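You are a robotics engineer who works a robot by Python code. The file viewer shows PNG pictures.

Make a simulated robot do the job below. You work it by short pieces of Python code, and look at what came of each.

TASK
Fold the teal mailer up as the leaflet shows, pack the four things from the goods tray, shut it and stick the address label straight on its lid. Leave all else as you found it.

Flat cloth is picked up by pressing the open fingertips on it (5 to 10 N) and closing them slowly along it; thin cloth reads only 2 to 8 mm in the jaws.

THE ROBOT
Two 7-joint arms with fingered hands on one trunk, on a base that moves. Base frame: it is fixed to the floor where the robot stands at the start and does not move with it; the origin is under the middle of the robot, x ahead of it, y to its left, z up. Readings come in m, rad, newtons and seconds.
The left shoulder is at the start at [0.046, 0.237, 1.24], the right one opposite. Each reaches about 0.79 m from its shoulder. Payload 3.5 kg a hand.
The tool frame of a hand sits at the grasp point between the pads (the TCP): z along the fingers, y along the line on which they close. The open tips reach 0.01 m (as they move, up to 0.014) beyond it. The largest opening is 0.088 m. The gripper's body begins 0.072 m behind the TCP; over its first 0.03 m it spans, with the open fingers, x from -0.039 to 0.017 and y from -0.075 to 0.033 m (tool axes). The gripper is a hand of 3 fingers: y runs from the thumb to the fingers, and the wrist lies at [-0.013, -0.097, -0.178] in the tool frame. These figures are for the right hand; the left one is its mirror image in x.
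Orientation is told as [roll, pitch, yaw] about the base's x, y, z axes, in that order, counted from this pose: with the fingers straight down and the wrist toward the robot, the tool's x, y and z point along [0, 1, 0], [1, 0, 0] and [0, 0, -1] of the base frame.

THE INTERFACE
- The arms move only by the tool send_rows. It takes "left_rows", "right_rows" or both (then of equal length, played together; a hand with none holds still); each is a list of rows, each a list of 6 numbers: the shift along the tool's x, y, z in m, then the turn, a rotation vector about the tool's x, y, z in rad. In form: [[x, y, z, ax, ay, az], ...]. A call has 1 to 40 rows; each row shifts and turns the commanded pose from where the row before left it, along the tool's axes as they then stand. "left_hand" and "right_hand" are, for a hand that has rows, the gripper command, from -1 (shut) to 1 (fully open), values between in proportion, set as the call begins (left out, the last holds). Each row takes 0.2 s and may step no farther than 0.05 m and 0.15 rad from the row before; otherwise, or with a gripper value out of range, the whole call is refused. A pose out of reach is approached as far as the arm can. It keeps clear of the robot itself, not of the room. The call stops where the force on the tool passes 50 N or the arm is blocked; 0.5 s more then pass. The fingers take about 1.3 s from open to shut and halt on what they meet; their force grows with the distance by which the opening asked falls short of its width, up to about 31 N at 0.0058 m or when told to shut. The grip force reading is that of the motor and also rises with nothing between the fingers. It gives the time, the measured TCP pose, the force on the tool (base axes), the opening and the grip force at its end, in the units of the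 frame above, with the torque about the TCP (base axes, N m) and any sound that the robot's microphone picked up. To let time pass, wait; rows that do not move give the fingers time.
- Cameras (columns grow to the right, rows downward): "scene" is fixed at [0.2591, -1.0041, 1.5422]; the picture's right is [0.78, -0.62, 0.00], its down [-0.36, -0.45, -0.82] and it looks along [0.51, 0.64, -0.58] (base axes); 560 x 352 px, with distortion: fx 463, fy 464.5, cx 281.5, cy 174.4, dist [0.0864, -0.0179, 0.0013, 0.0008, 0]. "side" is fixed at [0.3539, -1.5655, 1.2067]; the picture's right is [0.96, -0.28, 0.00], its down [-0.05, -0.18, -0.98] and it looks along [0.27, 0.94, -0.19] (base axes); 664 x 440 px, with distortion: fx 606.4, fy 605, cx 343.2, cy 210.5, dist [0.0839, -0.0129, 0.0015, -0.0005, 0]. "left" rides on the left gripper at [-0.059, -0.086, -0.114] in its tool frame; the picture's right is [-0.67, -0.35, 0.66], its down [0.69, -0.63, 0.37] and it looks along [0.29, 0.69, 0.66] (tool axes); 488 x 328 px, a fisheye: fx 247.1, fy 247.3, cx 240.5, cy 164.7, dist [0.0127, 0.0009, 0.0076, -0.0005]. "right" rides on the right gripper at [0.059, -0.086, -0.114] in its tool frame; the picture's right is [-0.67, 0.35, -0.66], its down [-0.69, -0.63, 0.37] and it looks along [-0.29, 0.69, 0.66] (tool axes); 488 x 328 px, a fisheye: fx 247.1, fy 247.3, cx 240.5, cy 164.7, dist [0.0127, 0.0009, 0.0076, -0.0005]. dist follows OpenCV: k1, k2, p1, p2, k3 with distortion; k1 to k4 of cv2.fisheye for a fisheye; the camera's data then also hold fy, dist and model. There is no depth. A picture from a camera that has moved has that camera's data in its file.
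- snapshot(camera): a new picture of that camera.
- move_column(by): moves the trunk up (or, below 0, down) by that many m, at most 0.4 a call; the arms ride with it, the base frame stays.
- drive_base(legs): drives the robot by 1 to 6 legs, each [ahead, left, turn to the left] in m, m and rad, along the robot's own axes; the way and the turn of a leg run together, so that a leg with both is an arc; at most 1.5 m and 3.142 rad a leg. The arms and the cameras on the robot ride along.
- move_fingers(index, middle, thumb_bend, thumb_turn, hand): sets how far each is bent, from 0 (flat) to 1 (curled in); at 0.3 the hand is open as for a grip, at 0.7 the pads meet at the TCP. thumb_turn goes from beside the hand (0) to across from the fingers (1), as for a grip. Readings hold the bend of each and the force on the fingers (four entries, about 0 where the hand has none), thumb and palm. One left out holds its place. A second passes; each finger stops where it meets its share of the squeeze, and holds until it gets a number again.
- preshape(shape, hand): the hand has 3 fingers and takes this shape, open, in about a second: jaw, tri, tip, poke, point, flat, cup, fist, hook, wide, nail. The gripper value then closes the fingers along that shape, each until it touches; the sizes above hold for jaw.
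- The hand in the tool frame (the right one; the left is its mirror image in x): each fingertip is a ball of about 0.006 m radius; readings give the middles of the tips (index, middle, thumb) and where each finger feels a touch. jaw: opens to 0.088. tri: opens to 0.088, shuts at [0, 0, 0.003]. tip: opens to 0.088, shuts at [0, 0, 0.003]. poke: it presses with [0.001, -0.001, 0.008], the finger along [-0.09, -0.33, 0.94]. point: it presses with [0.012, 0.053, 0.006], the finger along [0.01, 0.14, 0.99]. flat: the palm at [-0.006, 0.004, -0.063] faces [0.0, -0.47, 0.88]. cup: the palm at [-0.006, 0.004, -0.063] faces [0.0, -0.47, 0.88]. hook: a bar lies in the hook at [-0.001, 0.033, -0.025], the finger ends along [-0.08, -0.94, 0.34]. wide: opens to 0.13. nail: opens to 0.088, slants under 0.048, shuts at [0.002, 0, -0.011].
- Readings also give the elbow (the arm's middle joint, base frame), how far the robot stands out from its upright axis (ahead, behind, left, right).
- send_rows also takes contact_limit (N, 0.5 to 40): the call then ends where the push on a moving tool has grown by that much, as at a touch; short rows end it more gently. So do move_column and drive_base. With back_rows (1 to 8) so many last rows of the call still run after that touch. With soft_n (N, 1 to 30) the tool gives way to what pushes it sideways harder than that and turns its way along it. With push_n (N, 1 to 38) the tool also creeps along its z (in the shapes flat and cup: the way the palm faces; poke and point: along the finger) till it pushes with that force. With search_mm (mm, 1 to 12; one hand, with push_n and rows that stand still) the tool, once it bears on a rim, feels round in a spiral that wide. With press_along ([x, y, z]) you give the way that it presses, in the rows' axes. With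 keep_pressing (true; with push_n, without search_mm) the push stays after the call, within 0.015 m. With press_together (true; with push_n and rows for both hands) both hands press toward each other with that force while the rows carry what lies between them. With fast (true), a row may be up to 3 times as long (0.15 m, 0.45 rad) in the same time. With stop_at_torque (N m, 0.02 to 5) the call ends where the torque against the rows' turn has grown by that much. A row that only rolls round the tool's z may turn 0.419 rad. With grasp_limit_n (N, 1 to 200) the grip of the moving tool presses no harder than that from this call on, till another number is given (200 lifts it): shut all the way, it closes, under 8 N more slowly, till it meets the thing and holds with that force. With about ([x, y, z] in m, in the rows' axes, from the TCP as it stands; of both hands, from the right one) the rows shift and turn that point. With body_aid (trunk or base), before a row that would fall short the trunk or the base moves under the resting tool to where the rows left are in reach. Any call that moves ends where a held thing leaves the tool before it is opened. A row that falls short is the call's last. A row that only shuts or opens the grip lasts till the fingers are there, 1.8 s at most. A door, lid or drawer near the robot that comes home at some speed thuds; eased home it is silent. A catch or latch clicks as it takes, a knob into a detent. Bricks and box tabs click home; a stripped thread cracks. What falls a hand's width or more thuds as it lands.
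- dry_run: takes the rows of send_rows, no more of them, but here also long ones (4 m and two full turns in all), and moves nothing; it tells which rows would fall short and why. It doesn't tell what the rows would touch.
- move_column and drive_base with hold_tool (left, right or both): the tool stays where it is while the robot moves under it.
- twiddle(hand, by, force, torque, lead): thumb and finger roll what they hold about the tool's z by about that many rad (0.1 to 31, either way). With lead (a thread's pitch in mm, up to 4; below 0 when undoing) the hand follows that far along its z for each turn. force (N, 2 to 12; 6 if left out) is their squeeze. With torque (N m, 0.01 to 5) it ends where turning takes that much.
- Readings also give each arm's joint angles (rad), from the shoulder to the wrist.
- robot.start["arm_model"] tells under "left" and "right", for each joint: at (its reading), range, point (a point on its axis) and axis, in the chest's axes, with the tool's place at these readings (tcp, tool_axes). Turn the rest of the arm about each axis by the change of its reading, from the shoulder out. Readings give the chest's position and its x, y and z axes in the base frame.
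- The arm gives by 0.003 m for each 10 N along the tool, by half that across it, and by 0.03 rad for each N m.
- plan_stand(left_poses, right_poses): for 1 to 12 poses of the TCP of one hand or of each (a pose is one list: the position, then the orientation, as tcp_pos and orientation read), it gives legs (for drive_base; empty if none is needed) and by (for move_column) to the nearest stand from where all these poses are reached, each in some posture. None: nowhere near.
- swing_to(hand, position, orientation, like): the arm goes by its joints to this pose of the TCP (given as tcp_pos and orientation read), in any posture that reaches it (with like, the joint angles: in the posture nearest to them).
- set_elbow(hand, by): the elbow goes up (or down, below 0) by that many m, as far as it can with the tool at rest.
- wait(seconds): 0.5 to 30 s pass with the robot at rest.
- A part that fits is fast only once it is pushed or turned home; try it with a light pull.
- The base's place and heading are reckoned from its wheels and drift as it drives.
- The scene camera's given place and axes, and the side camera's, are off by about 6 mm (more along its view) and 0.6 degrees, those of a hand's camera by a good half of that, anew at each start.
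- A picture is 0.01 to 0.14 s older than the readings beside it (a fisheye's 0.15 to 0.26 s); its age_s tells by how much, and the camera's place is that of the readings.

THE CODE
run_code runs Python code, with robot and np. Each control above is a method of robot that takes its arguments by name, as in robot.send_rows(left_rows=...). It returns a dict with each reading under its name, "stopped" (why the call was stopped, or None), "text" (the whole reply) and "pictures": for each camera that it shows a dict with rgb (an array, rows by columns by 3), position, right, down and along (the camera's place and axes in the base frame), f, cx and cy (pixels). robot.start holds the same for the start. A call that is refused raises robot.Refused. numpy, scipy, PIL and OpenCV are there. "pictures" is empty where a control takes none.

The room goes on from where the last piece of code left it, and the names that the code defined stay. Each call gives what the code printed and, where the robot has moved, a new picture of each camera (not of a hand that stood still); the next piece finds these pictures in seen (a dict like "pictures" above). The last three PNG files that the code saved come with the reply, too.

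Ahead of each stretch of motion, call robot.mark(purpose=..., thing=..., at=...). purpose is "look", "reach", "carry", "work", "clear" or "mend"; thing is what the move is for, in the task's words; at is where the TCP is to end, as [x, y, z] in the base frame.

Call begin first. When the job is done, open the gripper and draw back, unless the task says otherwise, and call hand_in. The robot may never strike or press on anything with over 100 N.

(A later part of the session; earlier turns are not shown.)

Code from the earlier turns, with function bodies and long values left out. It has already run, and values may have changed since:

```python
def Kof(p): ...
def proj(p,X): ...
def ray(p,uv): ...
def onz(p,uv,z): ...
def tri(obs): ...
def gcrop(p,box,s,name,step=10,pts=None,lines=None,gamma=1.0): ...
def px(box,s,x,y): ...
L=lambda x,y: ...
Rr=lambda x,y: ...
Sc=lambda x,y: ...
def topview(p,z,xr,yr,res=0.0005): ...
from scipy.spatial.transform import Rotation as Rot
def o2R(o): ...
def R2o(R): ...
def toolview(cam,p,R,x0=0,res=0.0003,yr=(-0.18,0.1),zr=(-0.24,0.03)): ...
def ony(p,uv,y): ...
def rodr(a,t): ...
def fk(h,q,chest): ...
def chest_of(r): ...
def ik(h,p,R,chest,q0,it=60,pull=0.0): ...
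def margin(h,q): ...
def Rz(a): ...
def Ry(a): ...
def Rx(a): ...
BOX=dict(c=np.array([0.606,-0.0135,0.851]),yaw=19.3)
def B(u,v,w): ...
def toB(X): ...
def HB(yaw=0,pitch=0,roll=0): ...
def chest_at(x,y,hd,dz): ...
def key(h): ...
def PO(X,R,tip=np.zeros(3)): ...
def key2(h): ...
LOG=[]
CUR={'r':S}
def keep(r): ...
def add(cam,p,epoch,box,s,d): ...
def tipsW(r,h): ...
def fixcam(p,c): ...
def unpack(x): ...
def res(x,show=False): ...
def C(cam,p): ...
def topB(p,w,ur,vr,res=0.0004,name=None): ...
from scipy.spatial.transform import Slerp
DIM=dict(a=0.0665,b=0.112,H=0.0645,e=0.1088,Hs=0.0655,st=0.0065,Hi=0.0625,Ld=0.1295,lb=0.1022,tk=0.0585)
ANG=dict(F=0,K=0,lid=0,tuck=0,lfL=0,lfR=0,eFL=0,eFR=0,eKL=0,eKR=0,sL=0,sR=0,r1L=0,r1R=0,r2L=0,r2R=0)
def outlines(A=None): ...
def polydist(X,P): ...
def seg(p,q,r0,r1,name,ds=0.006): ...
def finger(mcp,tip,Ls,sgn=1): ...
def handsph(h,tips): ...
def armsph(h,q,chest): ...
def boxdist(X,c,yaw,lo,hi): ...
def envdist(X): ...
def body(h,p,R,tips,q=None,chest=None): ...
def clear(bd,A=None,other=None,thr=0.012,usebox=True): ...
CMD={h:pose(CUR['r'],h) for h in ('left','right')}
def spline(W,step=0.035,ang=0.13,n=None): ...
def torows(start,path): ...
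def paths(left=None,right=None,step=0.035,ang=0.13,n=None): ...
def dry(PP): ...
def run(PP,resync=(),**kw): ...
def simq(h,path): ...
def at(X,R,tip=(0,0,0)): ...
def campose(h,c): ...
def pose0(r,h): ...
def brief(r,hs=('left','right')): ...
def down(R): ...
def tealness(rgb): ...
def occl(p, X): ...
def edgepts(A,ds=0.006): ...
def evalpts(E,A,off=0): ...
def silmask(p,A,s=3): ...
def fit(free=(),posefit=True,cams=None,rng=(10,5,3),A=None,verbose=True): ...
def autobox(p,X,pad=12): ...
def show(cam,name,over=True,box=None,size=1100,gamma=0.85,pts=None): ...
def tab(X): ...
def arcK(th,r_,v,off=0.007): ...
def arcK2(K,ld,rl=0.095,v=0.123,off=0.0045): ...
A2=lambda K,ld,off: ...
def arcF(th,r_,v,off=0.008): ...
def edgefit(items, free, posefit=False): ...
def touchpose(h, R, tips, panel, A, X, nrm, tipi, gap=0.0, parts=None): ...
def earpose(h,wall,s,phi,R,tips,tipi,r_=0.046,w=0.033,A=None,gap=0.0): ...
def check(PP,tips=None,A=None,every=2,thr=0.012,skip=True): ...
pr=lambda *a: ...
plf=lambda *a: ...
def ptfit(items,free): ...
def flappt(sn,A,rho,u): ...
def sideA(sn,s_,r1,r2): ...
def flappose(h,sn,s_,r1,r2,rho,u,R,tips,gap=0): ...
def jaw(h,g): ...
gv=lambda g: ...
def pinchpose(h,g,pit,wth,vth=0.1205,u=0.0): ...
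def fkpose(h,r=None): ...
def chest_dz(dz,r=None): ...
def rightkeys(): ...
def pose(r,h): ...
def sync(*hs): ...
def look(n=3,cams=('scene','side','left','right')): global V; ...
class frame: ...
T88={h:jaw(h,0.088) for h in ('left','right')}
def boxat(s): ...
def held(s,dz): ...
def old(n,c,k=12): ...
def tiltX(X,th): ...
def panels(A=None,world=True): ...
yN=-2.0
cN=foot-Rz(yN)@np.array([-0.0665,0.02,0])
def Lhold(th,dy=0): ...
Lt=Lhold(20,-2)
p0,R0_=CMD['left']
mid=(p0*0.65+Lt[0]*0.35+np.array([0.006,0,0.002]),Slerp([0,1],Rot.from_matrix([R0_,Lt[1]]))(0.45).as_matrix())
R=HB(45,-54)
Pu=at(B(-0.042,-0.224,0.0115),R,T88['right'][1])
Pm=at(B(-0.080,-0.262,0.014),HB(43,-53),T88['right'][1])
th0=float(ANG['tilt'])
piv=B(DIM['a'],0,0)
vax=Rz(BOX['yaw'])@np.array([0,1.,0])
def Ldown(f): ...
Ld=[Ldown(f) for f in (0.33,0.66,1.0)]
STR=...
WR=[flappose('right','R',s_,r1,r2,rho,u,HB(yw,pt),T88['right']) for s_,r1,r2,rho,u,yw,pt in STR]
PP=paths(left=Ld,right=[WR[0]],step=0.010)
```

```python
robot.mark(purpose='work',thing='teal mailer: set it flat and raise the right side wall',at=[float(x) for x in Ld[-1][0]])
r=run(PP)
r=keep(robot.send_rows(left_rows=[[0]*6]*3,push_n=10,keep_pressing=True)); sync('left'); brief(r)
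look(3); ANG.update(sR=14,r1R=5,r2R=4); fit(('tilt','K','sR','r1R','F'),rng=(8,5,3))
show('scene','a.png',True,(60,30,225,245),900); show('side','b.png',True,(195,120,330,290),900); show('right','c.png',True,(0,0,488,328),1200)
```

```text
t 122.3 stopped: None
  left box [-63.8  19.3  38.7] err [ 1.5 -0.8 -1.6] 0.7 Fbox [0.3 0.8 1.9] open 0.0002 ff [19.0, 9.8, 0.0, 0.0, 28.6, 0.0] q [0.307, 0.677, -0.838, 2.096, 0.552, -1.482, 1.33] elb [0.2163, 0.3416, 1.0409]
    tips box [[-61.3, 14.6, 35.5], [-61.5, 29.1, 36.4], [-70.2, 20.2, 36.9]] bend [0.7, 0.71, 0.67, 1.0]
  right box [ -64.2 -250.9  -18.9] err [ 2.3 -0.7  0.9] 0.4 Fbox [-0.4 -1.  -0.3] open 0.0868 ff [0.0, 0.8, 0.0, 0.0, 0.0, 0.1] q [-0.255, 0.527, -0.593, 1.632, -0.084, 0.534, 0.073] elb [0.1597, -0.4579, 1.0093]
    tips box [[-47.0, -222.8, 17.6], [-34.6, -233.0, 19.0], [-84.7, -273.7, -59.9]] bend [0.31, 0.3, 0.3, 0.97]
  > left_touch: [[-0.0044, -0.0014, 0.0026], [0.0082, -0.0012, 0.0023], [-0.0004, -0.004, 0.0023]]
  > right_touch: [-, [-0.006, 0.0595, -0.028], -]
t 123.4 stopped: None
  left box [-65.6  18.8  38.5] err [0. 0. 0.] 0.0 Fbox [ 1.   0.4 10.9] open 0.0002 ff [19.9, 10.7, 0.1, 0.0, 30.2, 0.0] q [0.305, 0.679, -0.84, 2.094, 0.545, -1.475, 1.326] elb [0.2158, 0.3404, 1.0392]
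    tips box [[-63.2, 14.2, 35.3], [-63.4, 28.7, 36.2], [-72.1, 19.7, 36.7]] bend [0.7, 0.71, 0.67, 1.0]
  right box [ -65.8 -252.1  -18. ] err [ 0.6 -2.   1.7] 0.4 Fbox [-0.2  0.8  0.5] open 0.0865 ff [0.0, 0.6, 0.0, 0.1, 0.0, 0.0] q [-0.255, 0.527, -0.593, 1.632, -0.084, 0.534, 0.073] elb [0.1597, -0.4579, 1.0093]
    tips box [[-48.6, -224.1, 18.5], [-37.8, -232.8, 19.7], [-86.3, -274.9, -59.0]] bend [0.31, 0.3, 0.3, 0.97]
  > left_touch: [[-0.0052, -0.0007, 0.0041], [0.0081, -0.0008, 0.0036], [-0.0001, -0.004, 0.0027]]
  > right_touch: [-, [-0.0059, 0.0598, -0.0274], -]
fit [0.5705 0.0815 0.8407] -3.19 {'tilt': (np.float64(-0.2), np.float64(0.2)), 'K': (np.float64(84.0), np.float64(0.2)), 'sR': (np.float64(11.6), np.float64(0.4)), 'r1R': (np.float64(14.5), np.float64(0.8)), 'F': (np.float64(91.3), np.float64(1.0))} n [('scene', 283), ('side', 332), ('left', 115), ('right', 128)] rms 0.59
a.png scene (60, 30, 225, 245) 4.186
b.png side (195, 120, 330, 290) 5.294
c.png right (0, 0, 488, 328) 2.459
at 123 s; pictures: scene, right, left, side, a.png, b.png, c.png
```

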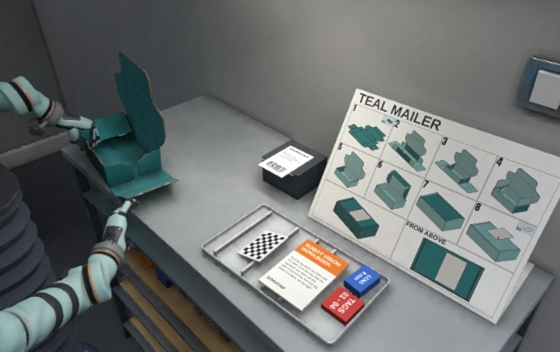

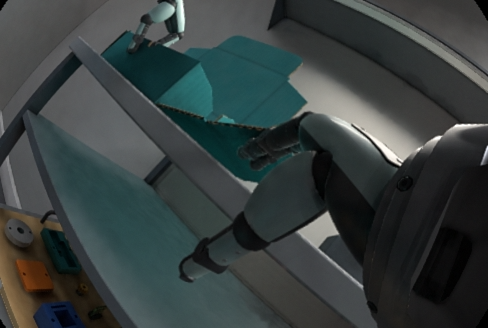

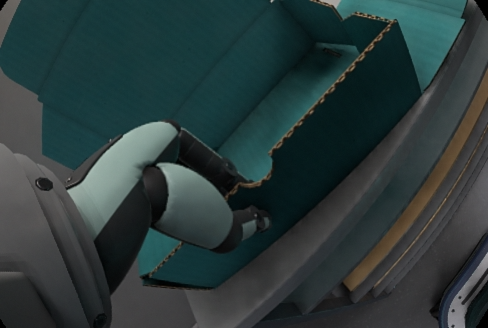

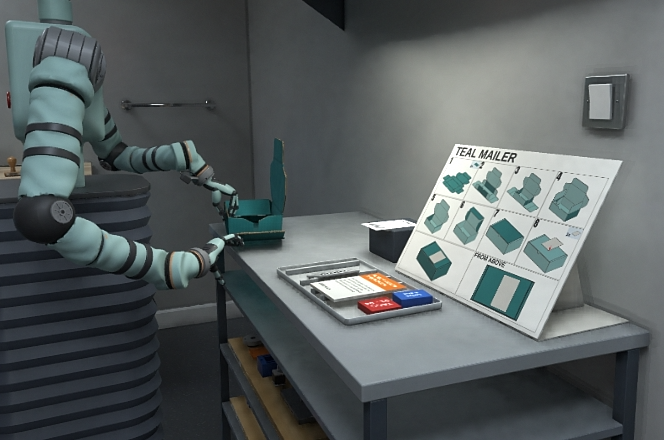

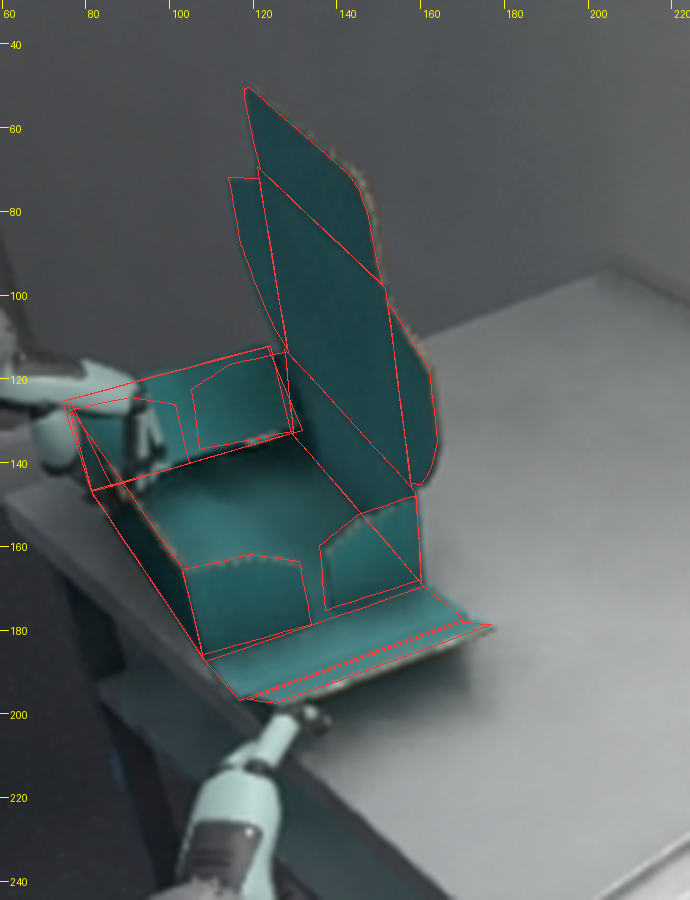

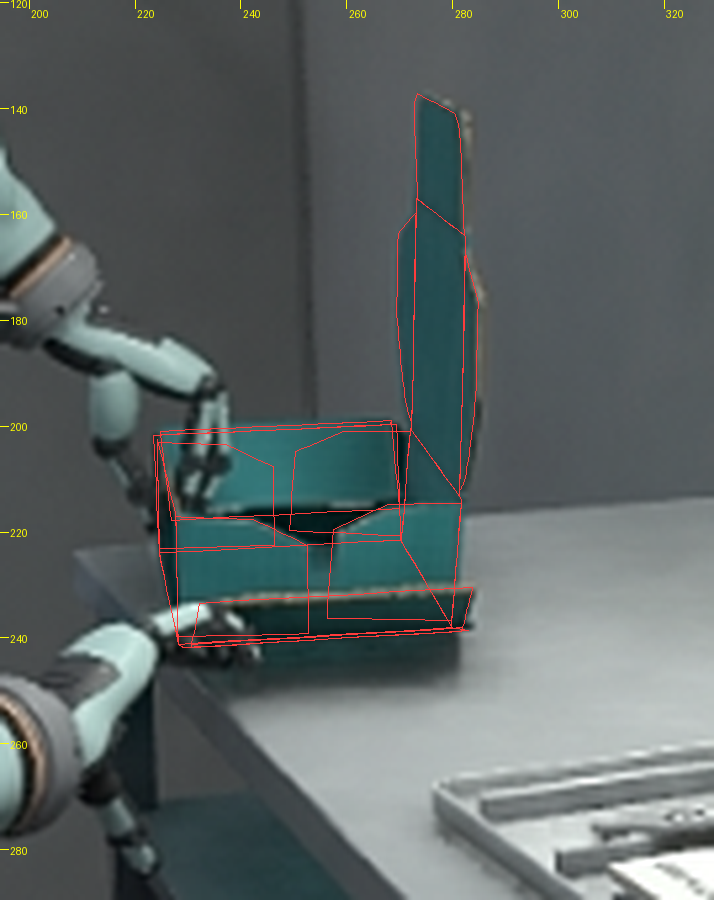

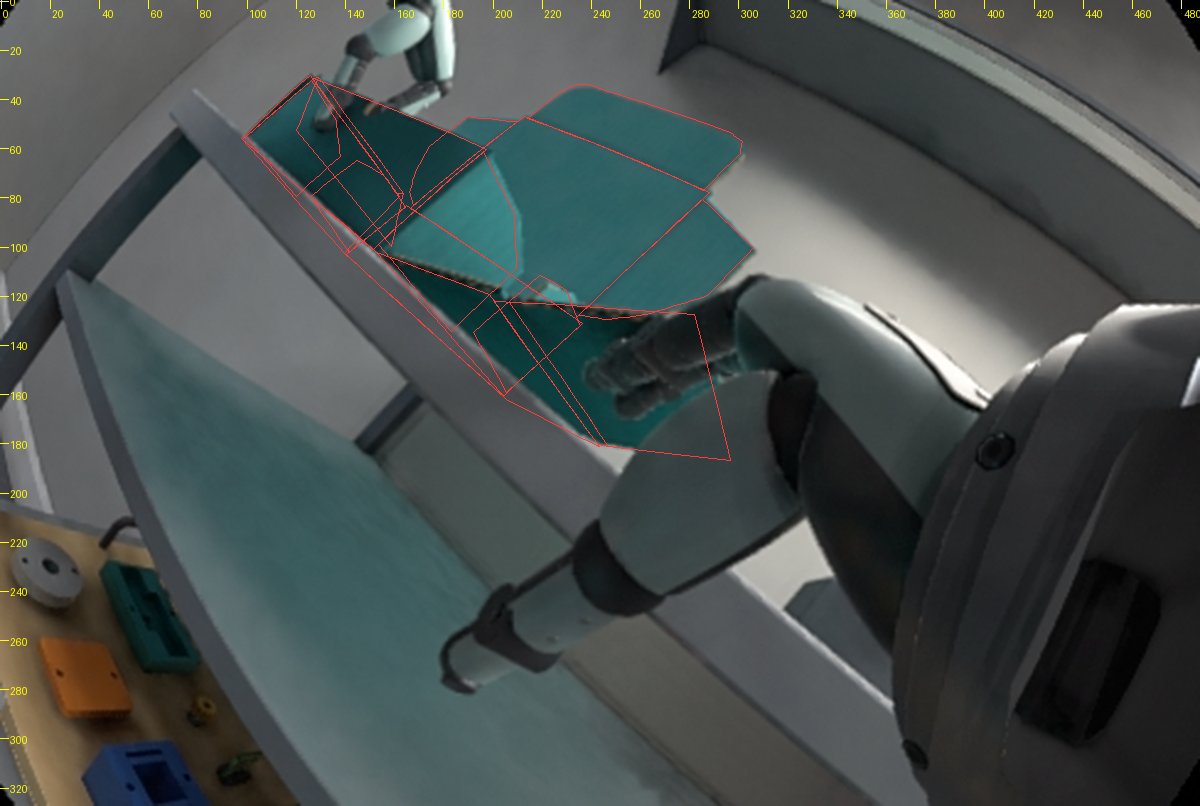

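```python
ANG['tilt']=0; ANG['F']=90
STR=[(30,12,10,0.045,-0.034,55,-48),(54,12,10,0.045,-0.024,66,-43),(75,12,10,0.045,-0.015,76,-39),(91,13,11,0.045,-0.008,82,-35)]
WR=[flappose('right','R',s_,r1,r2,rho,u,HB(yw,pt),T88['right']) for s_,r1,r2,rho,u,yw,pt in STR]
ST2=[(92,30,24,0.045,0.0,87,-31),(92,42,33,0.045,0.005,90,-29),(92,52,40,0.044,0.007,90,-26)]
T62=jaw('right',0.062)
WR2=[flappose('right','R',s_,r1,r2,rho,u,HB(yw,pt),T62) for s_,r1,r2,rho,u,yw,pt in ST2]
P42,T42=pinchpose('right',0.042,-9,0.031); P10,T10=pinchpose('right',0.010,0,0.027)
for w,T in [(w,T88['right']) for w in WR]+[(w,T62) for w in WR2]+[(P42,T42),(P10,T10)]: print(toB(w[0]).round(4),toB(w[0]+T@w[1].T).round(3).tolist())
PP=paths(right=WR,step=0.018,ang=0.08); n=len(PP['right']); print(n)
def Af(t): 
    s_=np.interp(t,[0,1],[15,91]); return dict(sR=s_,r1R=12,r2R=10)
check(PP,A=Af,every=2); dry(PP)
PPa=paths(right=WR+WR2+[P42,P10],step=0.03); dry(PPa); print([ (round(margin('right',q),2)) for q,e in simq('right',PPa['right'])])
# the left roll as it was run, in the box frame of that time
with frame(np.array([0.584,0.2264,0.8407])-Rz(10.2)@np.array([0,0.1087,0]),10.2):
    for i in (36,37,38,39,40): print(i,toB(pose(LOG[i],'left')[0]).round(4),toB(tipsW(LOG[i],'left')).round(3).tolist())
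```

```text
[-0.0618 -0.237   0.0293] [[-0.045, -0.205, 0.064], [-0.034, -0.213, 0.064], [-0.08, -0.264, -0.01]]
[-0.0479 -0.2076  0.0688] [[-0.036, -0.17, 0.101], [-0.024, -0.176, 0.101], [-0.062, -0.241, 0.033]]
[-0.0336 -0.1714  0.0877] [[-0.028, -0.131, 0.117], [-0.015, -0.134, 0.117], [-0.042, -0.209, 0.054]]
[-0.0228 -0.1393  0.0913] [[-0.022, -0.096, 0.117], [-0.008, -0.098, 0.117], [-0.028, -0.179, 0.061]]
[-0.0107 -0.1057  0.087 ] [[-0.014, -0.072, 0.103], [-0.0, -0.073, 0.103], [-0.012, -0.137, 0.066]]
[-0.004  -0.0966  0.0729] [[-0.009, -0.063, 0.088], [0.005, -0.063, 0.088], [-0.004, -0.129, 0.053]]
[-0.002  -0.0945  0.0608] [[-0.007, -0.06, 0.074], [0.007, -0.06, 0.074], [-0.002, -0.128, 0.042]]
[-0.0005 -0.0934  0.0373] [[-0.005, -0.066, 0.039], [0.009, -0.066, 0.039], [0.0, -0.12, 0.031]]
[-0.0005 -0.1087  0.029 ] [[-0.005, -0.098, 0.026], [0.008, -0.098, 0.026], [0.0, -0.12, 0.027]]
10
0  (still) left thumb2~F:-3 index3~F:-2 middle3~F:-2 index2~F:10 middle2~F:11 thumb1~F:11
0 right m0.81 e0.000 index2~r2R:-2 index3~r2R:-2 middle2~r2R:-1 middle3~r2R:-1 index1~r2R:5 middle1~r2R:9
2  (still) left thumb2~F:-3 index3~F:-2 middle3~F:-2 index2~F:10 middle2~F:11 thumb1~F:11
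2 right m0.67 e0.000 index2~r2R:2 index3~r2R:2 middle2~r2R:4 middle3~r2R:4 index1~r2R:10
4  (still) left thumb2~F:-3 index3~F:-2 middle3~F:-2 index2~F:10 middle2~F:11 thumb1~F:11
4 right m0.58 e0.000 index3~r2R:2 index2~r2R:5 middle2~r2R:6 middle3~r2R:6
6  (still) left thumb2~F:-3 index3~F:-2 middle3~F:-2 index2~F:10 middle2~F:11 thumb1~F:11
6 right m0.57 e0.000 index3~r2R:1 middle3~r2R:5 index2~r2R:8 middle2~r2R:8
8  (still) left thumb2~F:-3 index3~F:-2 middle3~F:-2 index2~F:10 middle2~F:11 thumb1~F:11
8 right m0.63 e0.000 index3~r2R:0 middle3~r2R:2 middle2~r2R:9 index2~r2R:11
9  (still) left thumb2~F:-3 index3~F:-2 middle3~F:-2 index2~F:10 middle2~F:11 thumb1~F:11
9 right m0.68 e0.000 index3~r2R:-1 middle3~r2R:0 middle2~r2R:9 index2~r2R:11
every row is in reach
right fingertips at the last pose, as now bent (base frame): [[0.545, -0.016, 0.96], [0.559, -0.017, 0.961], [0.533, -0.098, 0.904]]
every row is in reach
right fingertips at the last pose, as now bent (base frame): [[0.564, 0.02, 0.869], [0.578, 0.021, 0.869], [0.563, -0.079, 0.871]]
[np.float64(0.76), np.float64(0.65), np.float64(0.58), np.float64(0.57), np.float64(0.61), np.float64(0.67), np.float64(0.77), np.float64(0.91), np.float64(0.8), np.float64(0.66), np.float64(0.5), np.float64(0.35)]
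36 [-0.0111  0.1389  0.0911] [[-0.009, 0.096, 0.118], [0.004, 0.098, 0.116], [-0.018, 0.18, 0.06]]
37 [0.0017 0.0956 0.0604] [[-0.004, 0.061, 0.075], [0.011, 0.06, 0.074], [0.002, 0.128, 0.041]]
38 [-0.0005  0.0929  0.0359] [[-0.006, 0.067, 0.037], [0.009, 0.066, 0.037], [-0.0, 0.117, 0.03]]
39 [1.000e-04 1.091e-01 2.680e-02] [[-0.005, 0.1, 0.026], [0.01, 0.098, 0.026], [-0.001, 0.117, 0.026]]
40 [0.0004 0.1093 0.0279] [[-0.004, 0.102, 0.027], [0.011, 0.1, 0.026], [0.001, 0.115, 0.027]]
at 123 s; pictures: scene, side
```

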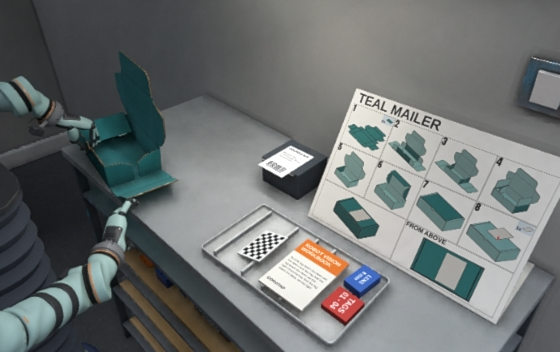

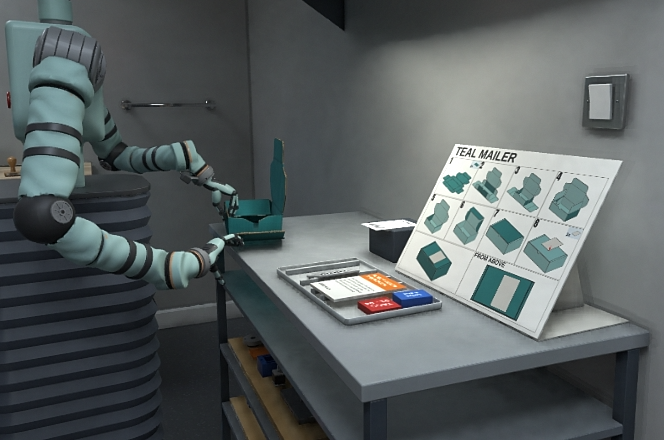

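```python
robot.mark(purpose='work',thing='right side wall of the teal mailer',at=[float(x) for x in WR[-1][0]])
r=run(PP); brief(r,('left',))
look(3); ANG.update(sR=89,r1R=14,r2R=12,eKR=90,eFR=90); fit(('K','sR','r1R'),rng=(8,5,3))
show('scene','a.png',True,(60,30,205,215),900); show('left','b.png',True,(0,0,488,328),1200); show('right','c.png',True,(0,0,488,328),1200)
```

```text
t 126.6 stopped: None
  right box [ -20.  -141.1   93.2] err [ 2.8 -1.8  1.9] 0.4 Fbox [ 1.  -2.   0.3] open 0.0866 ff [0.9, 0.6, 0.1, 0.0, 0.0, 0.1] q [0.775, 0.935, -1.351, 1.859, 0.22, 0.103, 0.684] elb [0.4234, -0.4824, 1.1449]
    tips box [[-19.1, -99.7, 118.8], [-5.5, -100.2, 119.8], [-26.4, -181.7, 62.7]] bend [0.31, 0.3, 0.3, 0.97]
  > left_touch: [[-0.0049, -0.0011, 0.0026], [0.0108, -0.0013, 0.0028], [0.0, -0.0042, 0.0019]]
  > right_touch: [[0.008, 0.0533, 0.0059], [-0.0064, 0.0522, 0.0097], -]
t 126.6 stopped: None
  left box [-62.8  21.9  37.6] err [ 1.4  0.1 -0.9] 0.2 Fbox [-0.2  1.2 10.2] open 0.0002 ff [20.0, 9.8, 0.0, 0.0, 30.4, 0.1] q [0.305, 0.679, -0.84, 2.096, 0.548, -1.477, 1.326] elb [0.2158, 0.3404, 1.0392]
    tips box [[-60.4, 17.2, 34.4], [-60.0, 30.8, 34.6], [-69.2, 22.9, 35.8]] bend [0.7, 0.71, 0.67, 1.0]
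  > left_touch: [[-0.0049, -0.0011, 0.0026], [0.0108, -0.0013, 0.0028], [0.0, -0.0042, 0.0019]]
  > right_touch: [[0.008, 0.0533, 0.0059], [-0.0064, 0.0522, 0.0097], -]
fit [0.5707 0.0802 0.8407] -3.17 {'K': (np.float64(84.5), np.float64(0.1)), 'sR': (np.float64(93.1), np.float64(0.6)), 'r1R': (np.float64(9.4), np.float64(1.5))} n [('scene', 153), ('side', 272), ('left', 116), ('right', 133)] rms 0.55
a.png scene (60, 30, 205, 215) 4.865
b.png left (0, 0, 488, 328) 2.459
c.png right (0, 0, 488, 328) 2.459
at 127 s; pictures: scene, right, side, a.png, b.png, c.png
```

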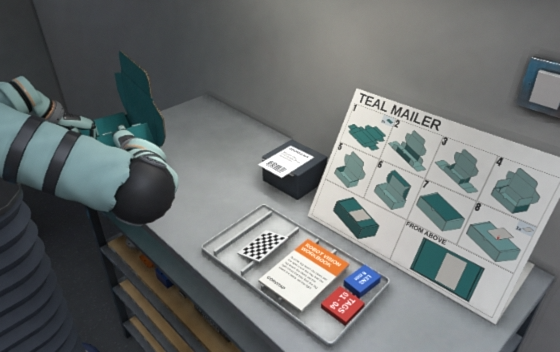

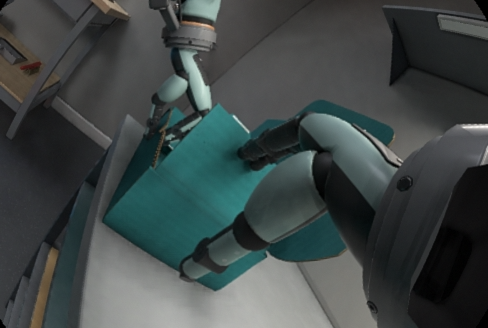

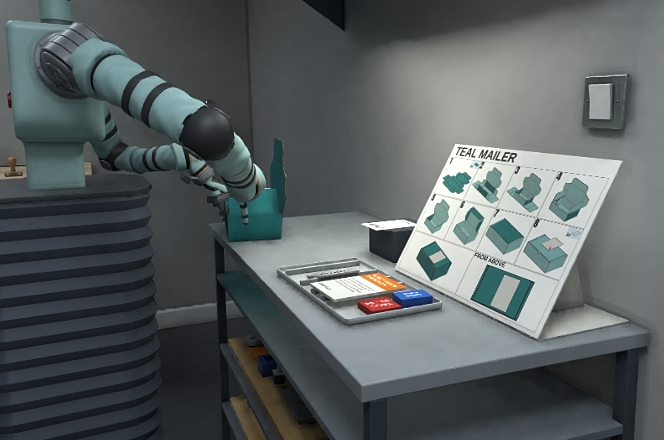

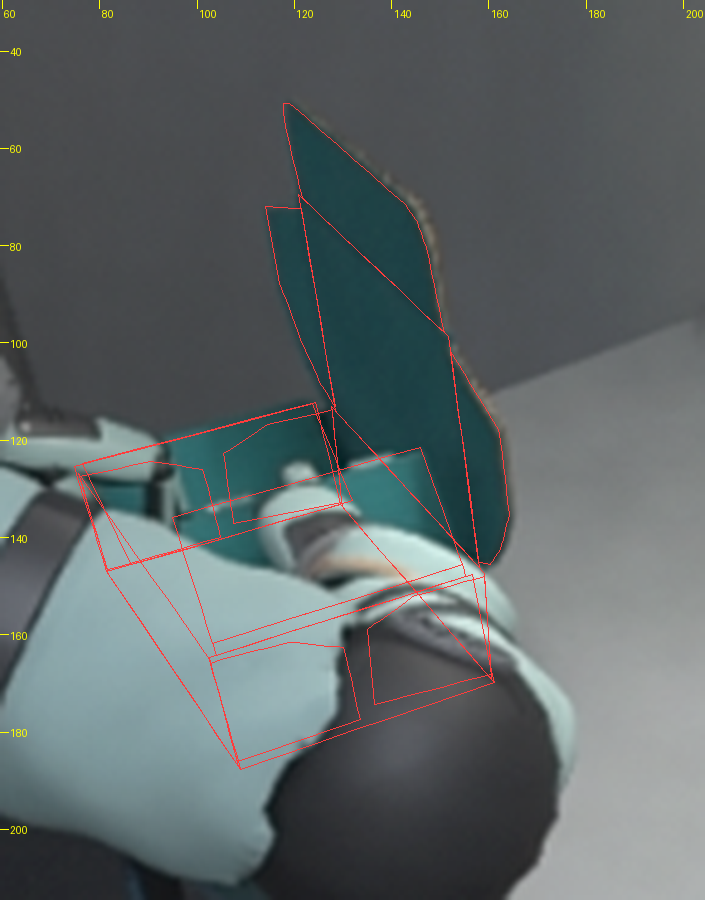

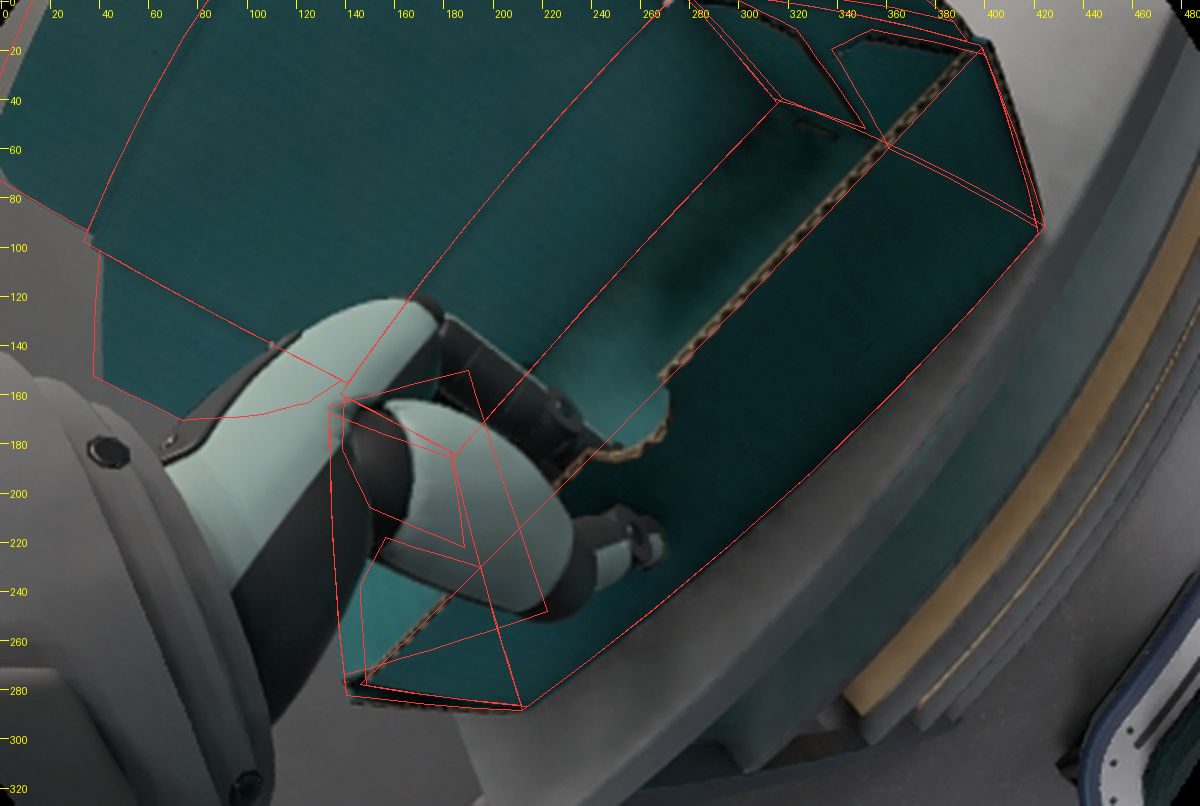

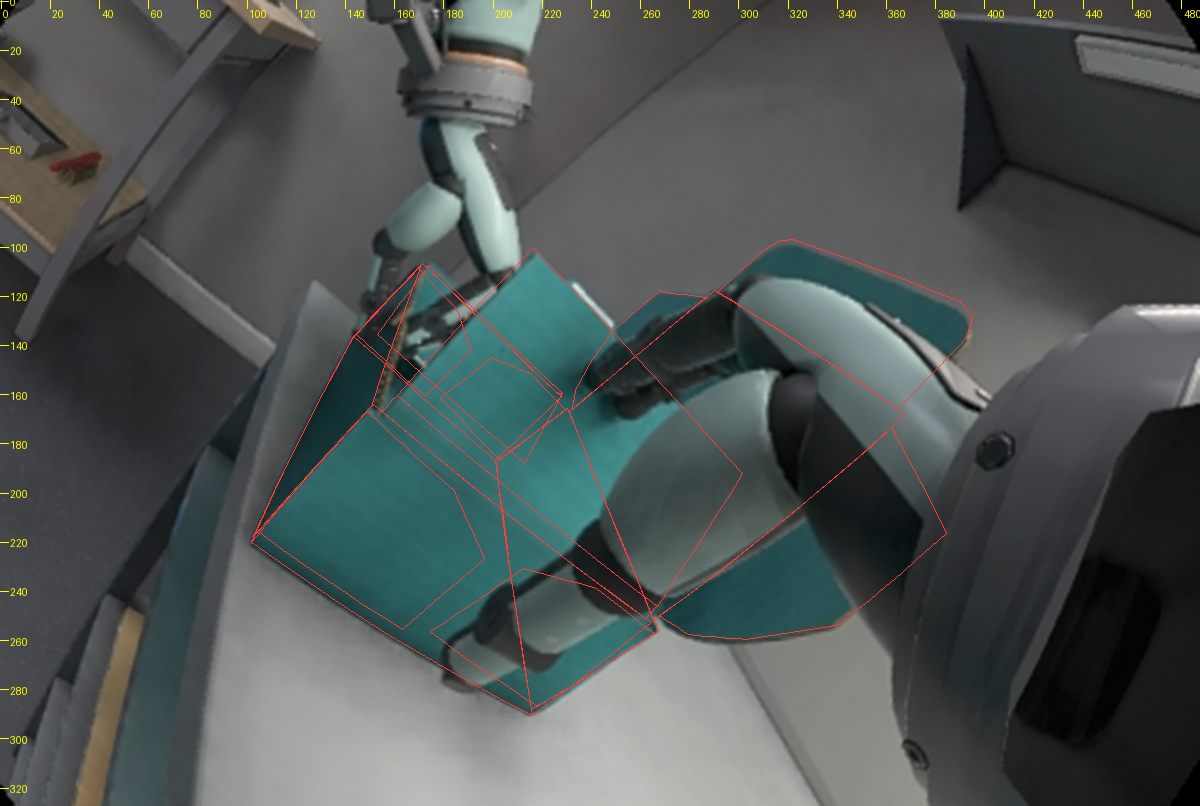

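```python
look(6)
gcrop(V['right'],(130,95,220,190),10,'a.png',10,gamma=0.6); gcrop(V['left'],(120,220,220,300),10,'b.png',10,gamma=0.55); gcrop(V['left'],(300,0,440,70),8,'c.png',10,gamma=0.55)
```

```text
at 127 s; pictures: a.png, b.png, c.png
```

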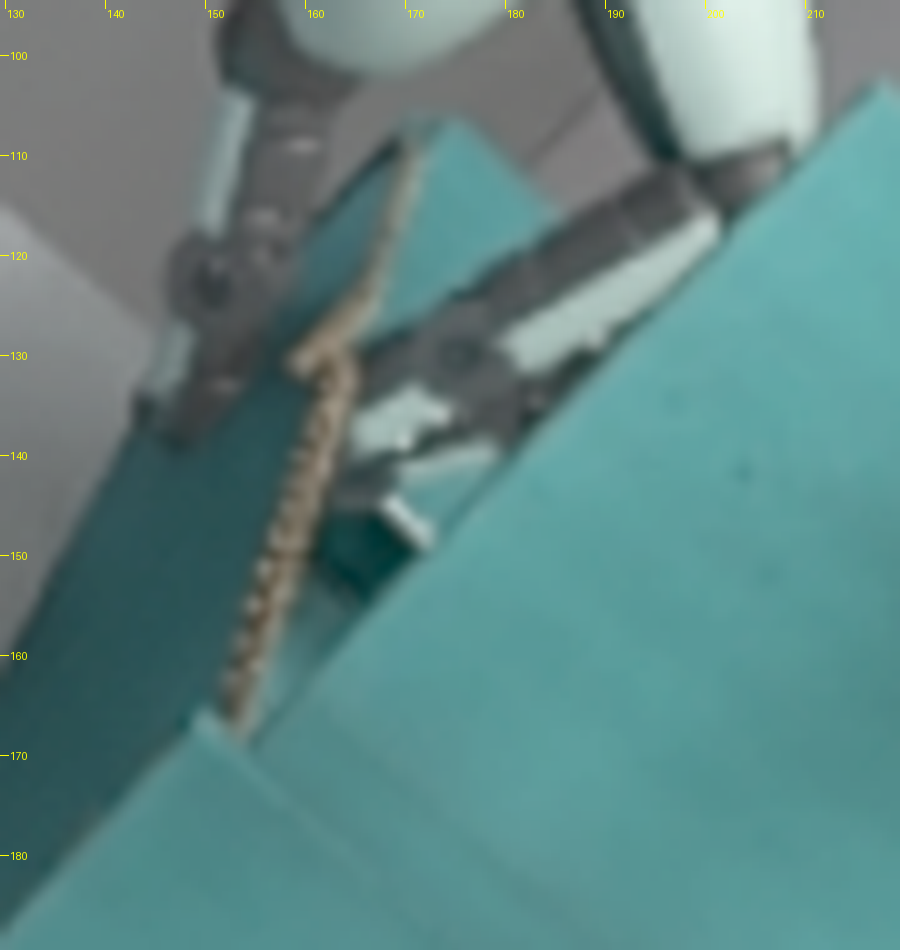

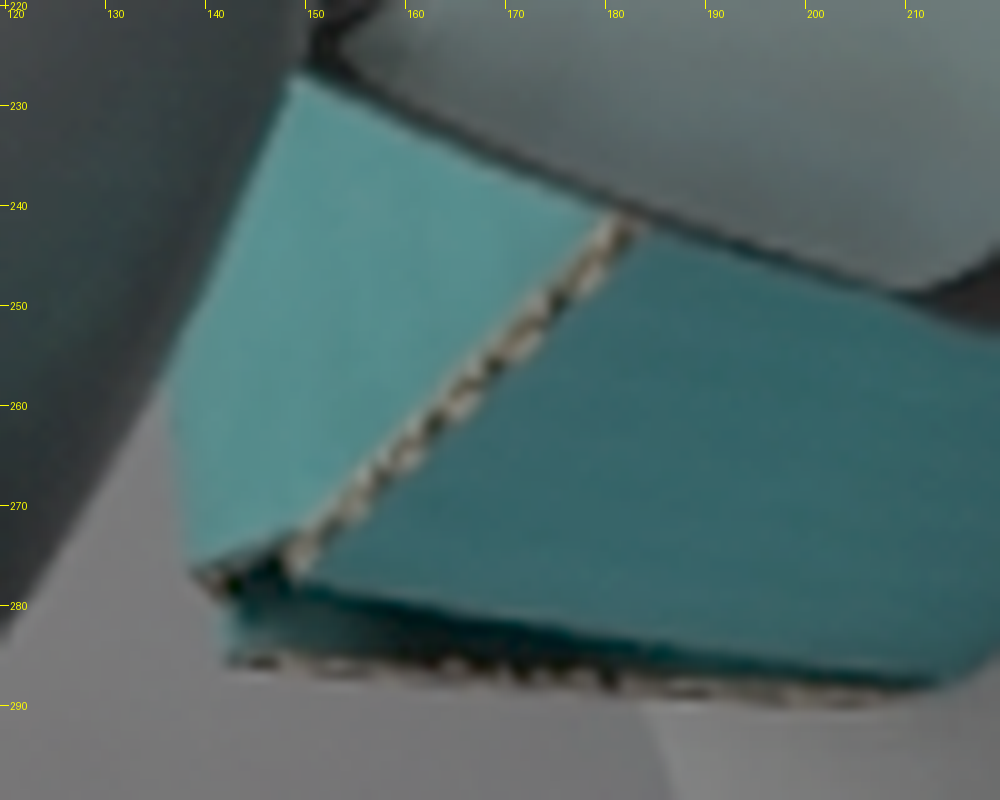

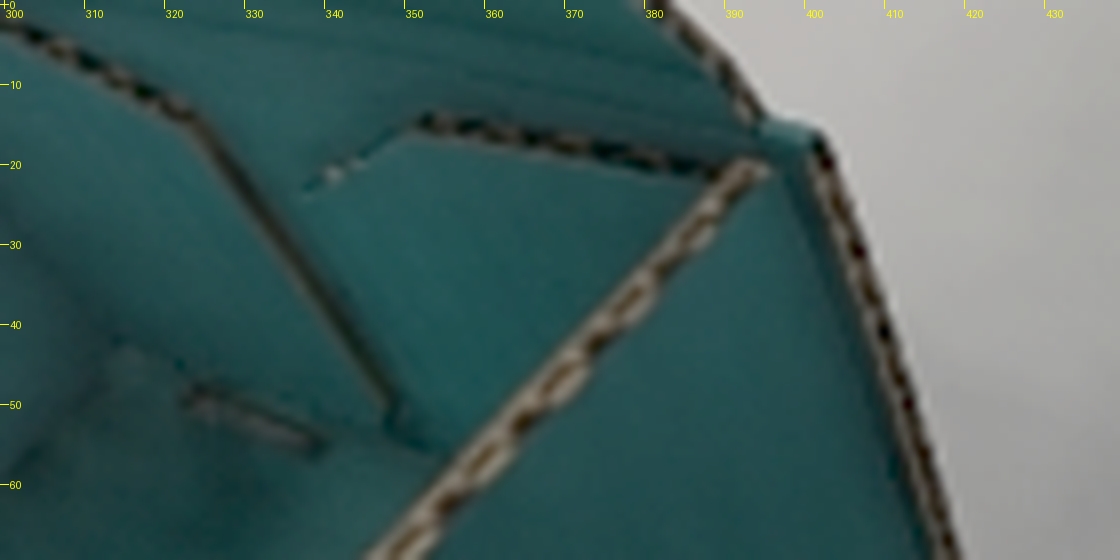

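```python
WR2=[flappose('right','R',s_,r1,r2,rho,u,HB(yw,pt),T62) for s_,r1,r2,rho,u,yw,pt in ST2]
P42,T42=pinchpose('right',0.042,-9,0.031); P10,T10=pinchpose('right',0.010,0,0.027)
robot.mark(purpose='work',thing='right inner flap of the teal mailer',at=[float(x) for x in WR2[-1][0]])
r=keep(robot.send_rows(left_rows=[[0,-0.0016,0,0,0,0]],push_n=10,keep_pressing=True)); sync('left')
PP=paths(right=WR2,step=0.011,ang=0.06); print(len(PP['right']))
r=run(PP,right_hand=gv(0.062)); brief(r,('left',))
look(3); ANG.update(sR=92,r1R=50,r2R=42)
show('left','b.png',True,(0,0,488,328),1200); show('right','c.png',True,(0,0,488,328),1200)
```

```text
6
t 129.1 stopped: None
  right box [ -0.2 -95.2  63.6] err [ 1.8 -0.7  2.9] 0.5 Fbox [-0.5 -0.3  0.4] open 0.0627 ff [0.1, 1.5, 0.1, 0.1, 0.0, 0.1] q [1.124, 0.745, -1.686, 1.604, 0.243, 0.195, 0.805] elb [0.4917, -0.4042, 1.187]
    tips box [[-5.4, -61.6, 78.0], [9.4, -59.8, 77.9], [-0.4, -126.9, 44.1]] bend [0.42, 0.41, 0.41, 0.99]
  > left_touch: [[-0.0059, -0.0006, 0.0027], [0.009, -0.0011, 0.0025], [-0.0002, -0.0037, 0.002]]
  > right_touch: [-, [-0.0096, 0.0382, 0.0099], -]
t 129.1 stopped: None
  left box [-64.   24.2  38.9] err [-1.5  0.8  0.9] 0.1 Fbox [1.7 0.8 8.7] open 0.0002 ff [20.2, 11.2, 0.1, 0.0, 30.1, 0.0] q [0.302, 0.679, -0.84, 2.1, 0.541, -1.477, 1.328] elb [0.2142, 0.3435, 1.0413]
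    tips box [[-61.6, 19.5, 35.7], [-61.9, 33.5, 35.6], [-70.4, 25.2, 37.1]] bend [0.7, 0.71, 0.67, 1.0]
  > left_touch: [[-0.0059, -0.0006, 0.0027], [0.009, -0.0011, 0.0025], [-0.0002, -0.0037, 0.002]]
  > right_touch: [-, [-0.0096, 0.0382, 0.0099], -]
b.png left (0, 0, 488, 328) 2.459
c.png right (0, 0, 488, 328) 2.459
at 129 s; pictures: scene, right, side, b.png, c.png
```

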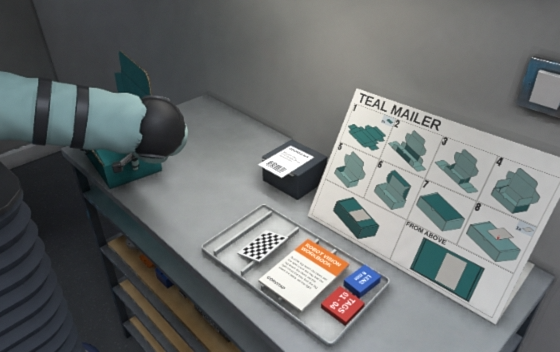

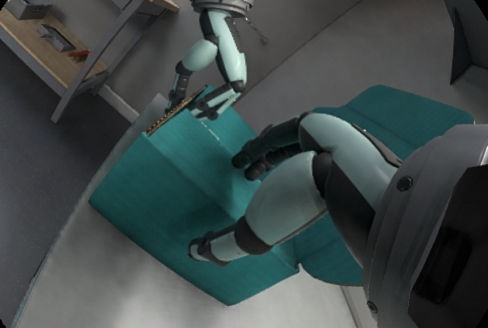

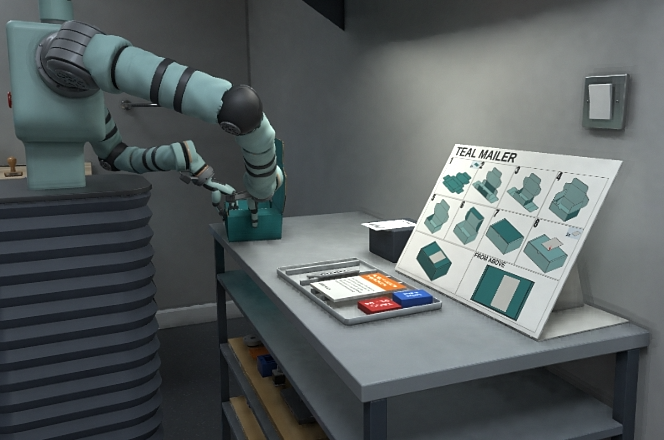

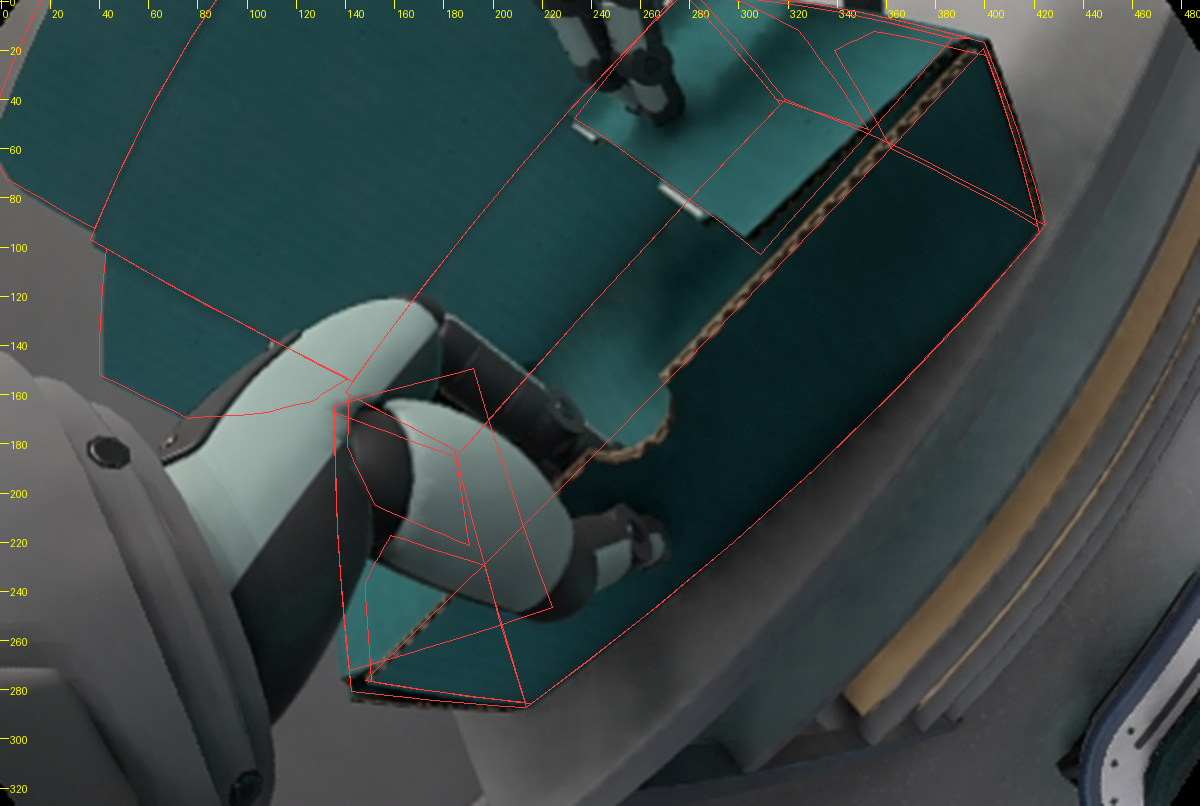

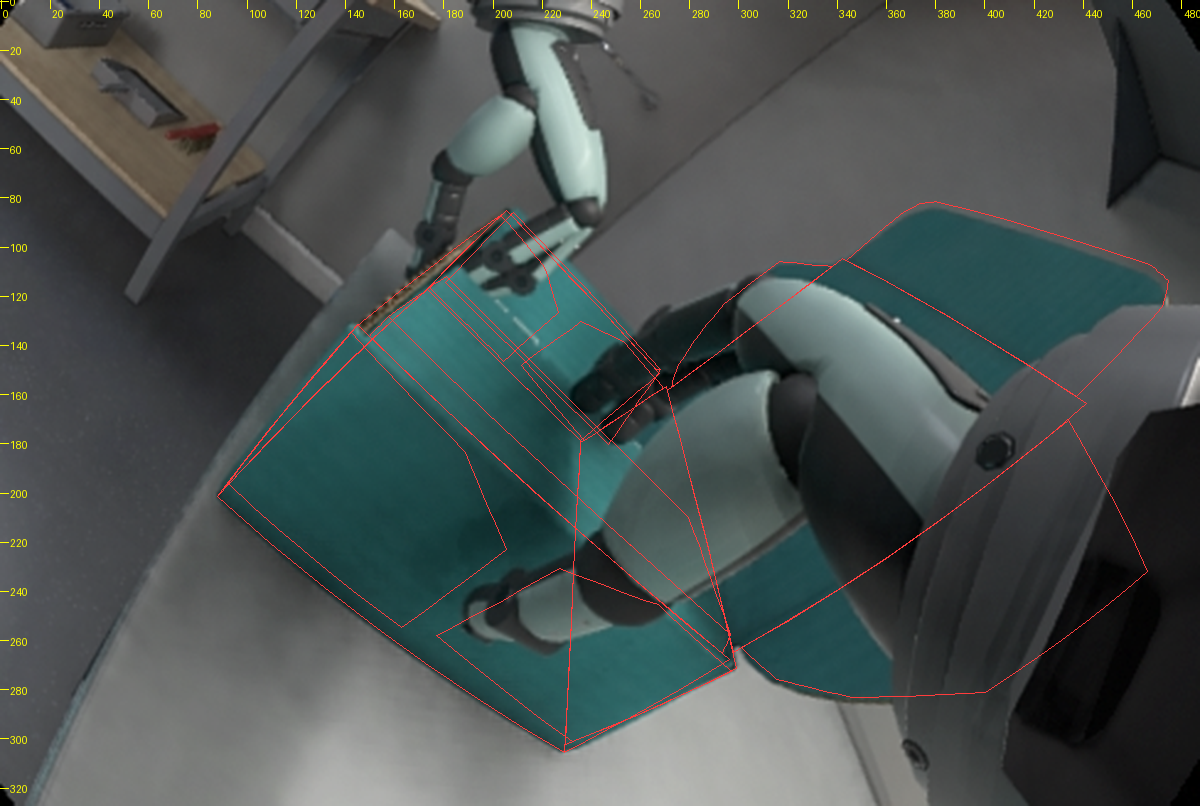

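```python
robot.mark(purpose='work',thing='right inner flap of the teal mailer',at=[float(x) for x in P10[0]])
PP=paths(right=[P42],step=0.007,ang=0.07); print(len(PP['right']))
r=run(PP,right_hand=gv(0.042))
if not r['stopped'] and np.linalg.norm(r['right_force'])<8:
    PP=paths(right=[P10],n=5)
    r=run(PP,right_hand=-1); brief(r,('left',))
print(r['text'])
look(4); ANG.update(sR=90,r1R=90,r2R=90)
show('left','b.png',False,(0,0,488,328),1200,gamma=0.6); show('right','c.png',False,(0,0,488,328),1200)
```

```text
5
t 130.6 stopped: None
  right box [  1.1 -93.7  40.3] err [ 1.6 -0.3  2.9] 0.4 Fbox [-1.7 -2.8  4.5] open 0.0364 ff [2.5, 0.3, 0.0, 0.0, 4.4, 0.1] q [1.436, 0.586, -2.019, 1.573, 0.393, 0.033, 1.03] elb [0.5215, -0.3344, 1.2454]
    tips box [[-3.2, -70.5, 40.8], [10.9, -70.0, 40.8], [0.7, -119.3, 33.4]] bend [0.55, 0.54, 0.53, 1.0]
  > left_touch: [[-0.0047, -0.0012, 0.0028], [0.0099, -0.0012, 0.0031], [0.0002, -0.0039, 0.0016]]
  > right_touch: [[0.0049, 0.0204, 0.0057], [-0.0091, 0.0192, 0.0058], [0.0, -0.021, 0.0028]]
t 132.2 stopped: None
  right box [   0.8 -106.7   36.1] err [1.3 2.  7.1] 0.6 Fbox [-1.1  3.8 10. ] open 0.0217 ff [11.3, 6.4, 0.0, 0.0, 11.9, 0.0] q [1.588, 0.492, -2.199, 1.566, 0.476, 0.028, 1.121] elb [0.5235, -0.3005, 1.2795]
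    tips box [[-3.8, -91.3, 33.6], [9.7, -90.6, 33.8], [-0.6, -120.3, 34.4]] bend [0.62, 0.62, 0.61, 1.0]
  > left_touch: [[-0.0049, -0.0007, 0.003], [0.009, -0.0011, 0.0031], [-0.0006, -0.0041, 0.0022]]
  > right_touch: [[0.0053, 0.0118, 0.0039], [-0.0106, 0.0133, 0.0053], [0.0018, -0.0091, 0.0007]]
t 132.2 stopped: None
  left box [-64.6  23.8  39.7] err [-2.2  0.4  1.6] 0.4 Fbox [ 0.5 -1.1 10.2] open 0.0002 ff [19.9, 11.3, 0.0, 0.0, 30.5, 0.1] q [0.302, 0.679, -0.841, 2.098, 0.536, -1.468, 1.326] elb [0.2166, 0.3425, 1.0419]
    tips box [[-62.2, 19.1, 36.5], [-62.5, 33.1, 36.4], [-70.8, 23.0, 38.6]] bend [0.7, 0.71, 0.67, 1.0]
  > left_touch: [[-0.0049, -0.0007, 0.003], [0.009, -0.0011, 0.0031], [-0.0006, -0.0041, 0.0022]]
  > right_touch: [[0.0053, 0.0118, 0.0039], [-0.0106, 0.0133, 0.0053], [0.0018, -0.0091, 0.0007]]
t: 132.2
left_tcp_pos: [0.5077, 0.1065, 0.878]
left_orientation: [0.002, -0.056, -0.073]
left_force: [0.4, -1.1, 10.2]
left_still pressing with: 10
left_ft_torque: [0.01, -0.02, -0.01]
left_opening: 0.0002
left_grip_force: 30.6
left_shape: jaw
left_bend: [0.7, 0.71, 0.67, 1.0]
left_finger forces: [19.9, 11.3, 0.0, 0.0, 30.5, 0.1]
left_fingertips: [[-0.0047, 0.0023, 0.0033], [0.0093, 0.0018, 0.0034], [-0.0009, -0.0062, 0.0007]]
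left_touch: [[-0.0049, -0.0007, 0.003], [0.009, -0.0011, 0.0031], [-0.0006, -0.0041, 0.0022]]
left_joint angles: [0.302, 0.679, -0.841, 2.098, 0.536, -1.468, 1.326]
left_elbow: [0.2166, 0.3425, 1.0419]
right_tcp_pos: [0.5659, -0.0267, 0.8759]
right_orientation: [-0.005, -0.012, 1.514]
right_force: [-0.9, 3.9, 10.0]
right_ft_torque: [0.16, -0.02, 0.02]
right_opening: 0.0217
right_grip_force: 20.1
right_shape: jaw
right_bend: [0.62, 0.62, 0.61, 1.0]
right_finger forces: [11.3, 6.4, 0.0, 0.0, 11.9, 0.0]
right_fingertips: [[0.0046, 0.0153, 0.0026], [-0.0089, 0.0161, 0.0025], [0.0014, -0.0136, 0.0015]]
right_touch: [[0.0053, 0.0118, 0.0039], [-0.0106, 0.0133, 0.0053], [0.0018, -0.0091, 0.0007]]
right_joint angles: [1.588, 0.492, -2.199, 1.566, 0.476, 0.028, 1.121]
right_elbow: [0.5235, -0.3005, 1.2795]
right joints allow a turn about the tool's z of: [2.443, -2.967]
trunk travel left (down, up): [-0.347, 0.107]
robot x, y, heading: [0.1564, -0.0788, 0.139]
stands out: [0.465, 0.252, 0.481, 0.34]
chest position: [0.1306, -0.0787, 1.2743]
chest axes: [[0.9894, 0.1414, -0.0325], [-0.1415, 0.9899, -0.0006], [0.032, 0.0052, 0.9995]]
b.png left (0, 0, 488, 328) 2.459
c.png right (0, 0, 488, 328) 2.459
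at 132 s; pictures: scene, right, side, b.png, c.png
```

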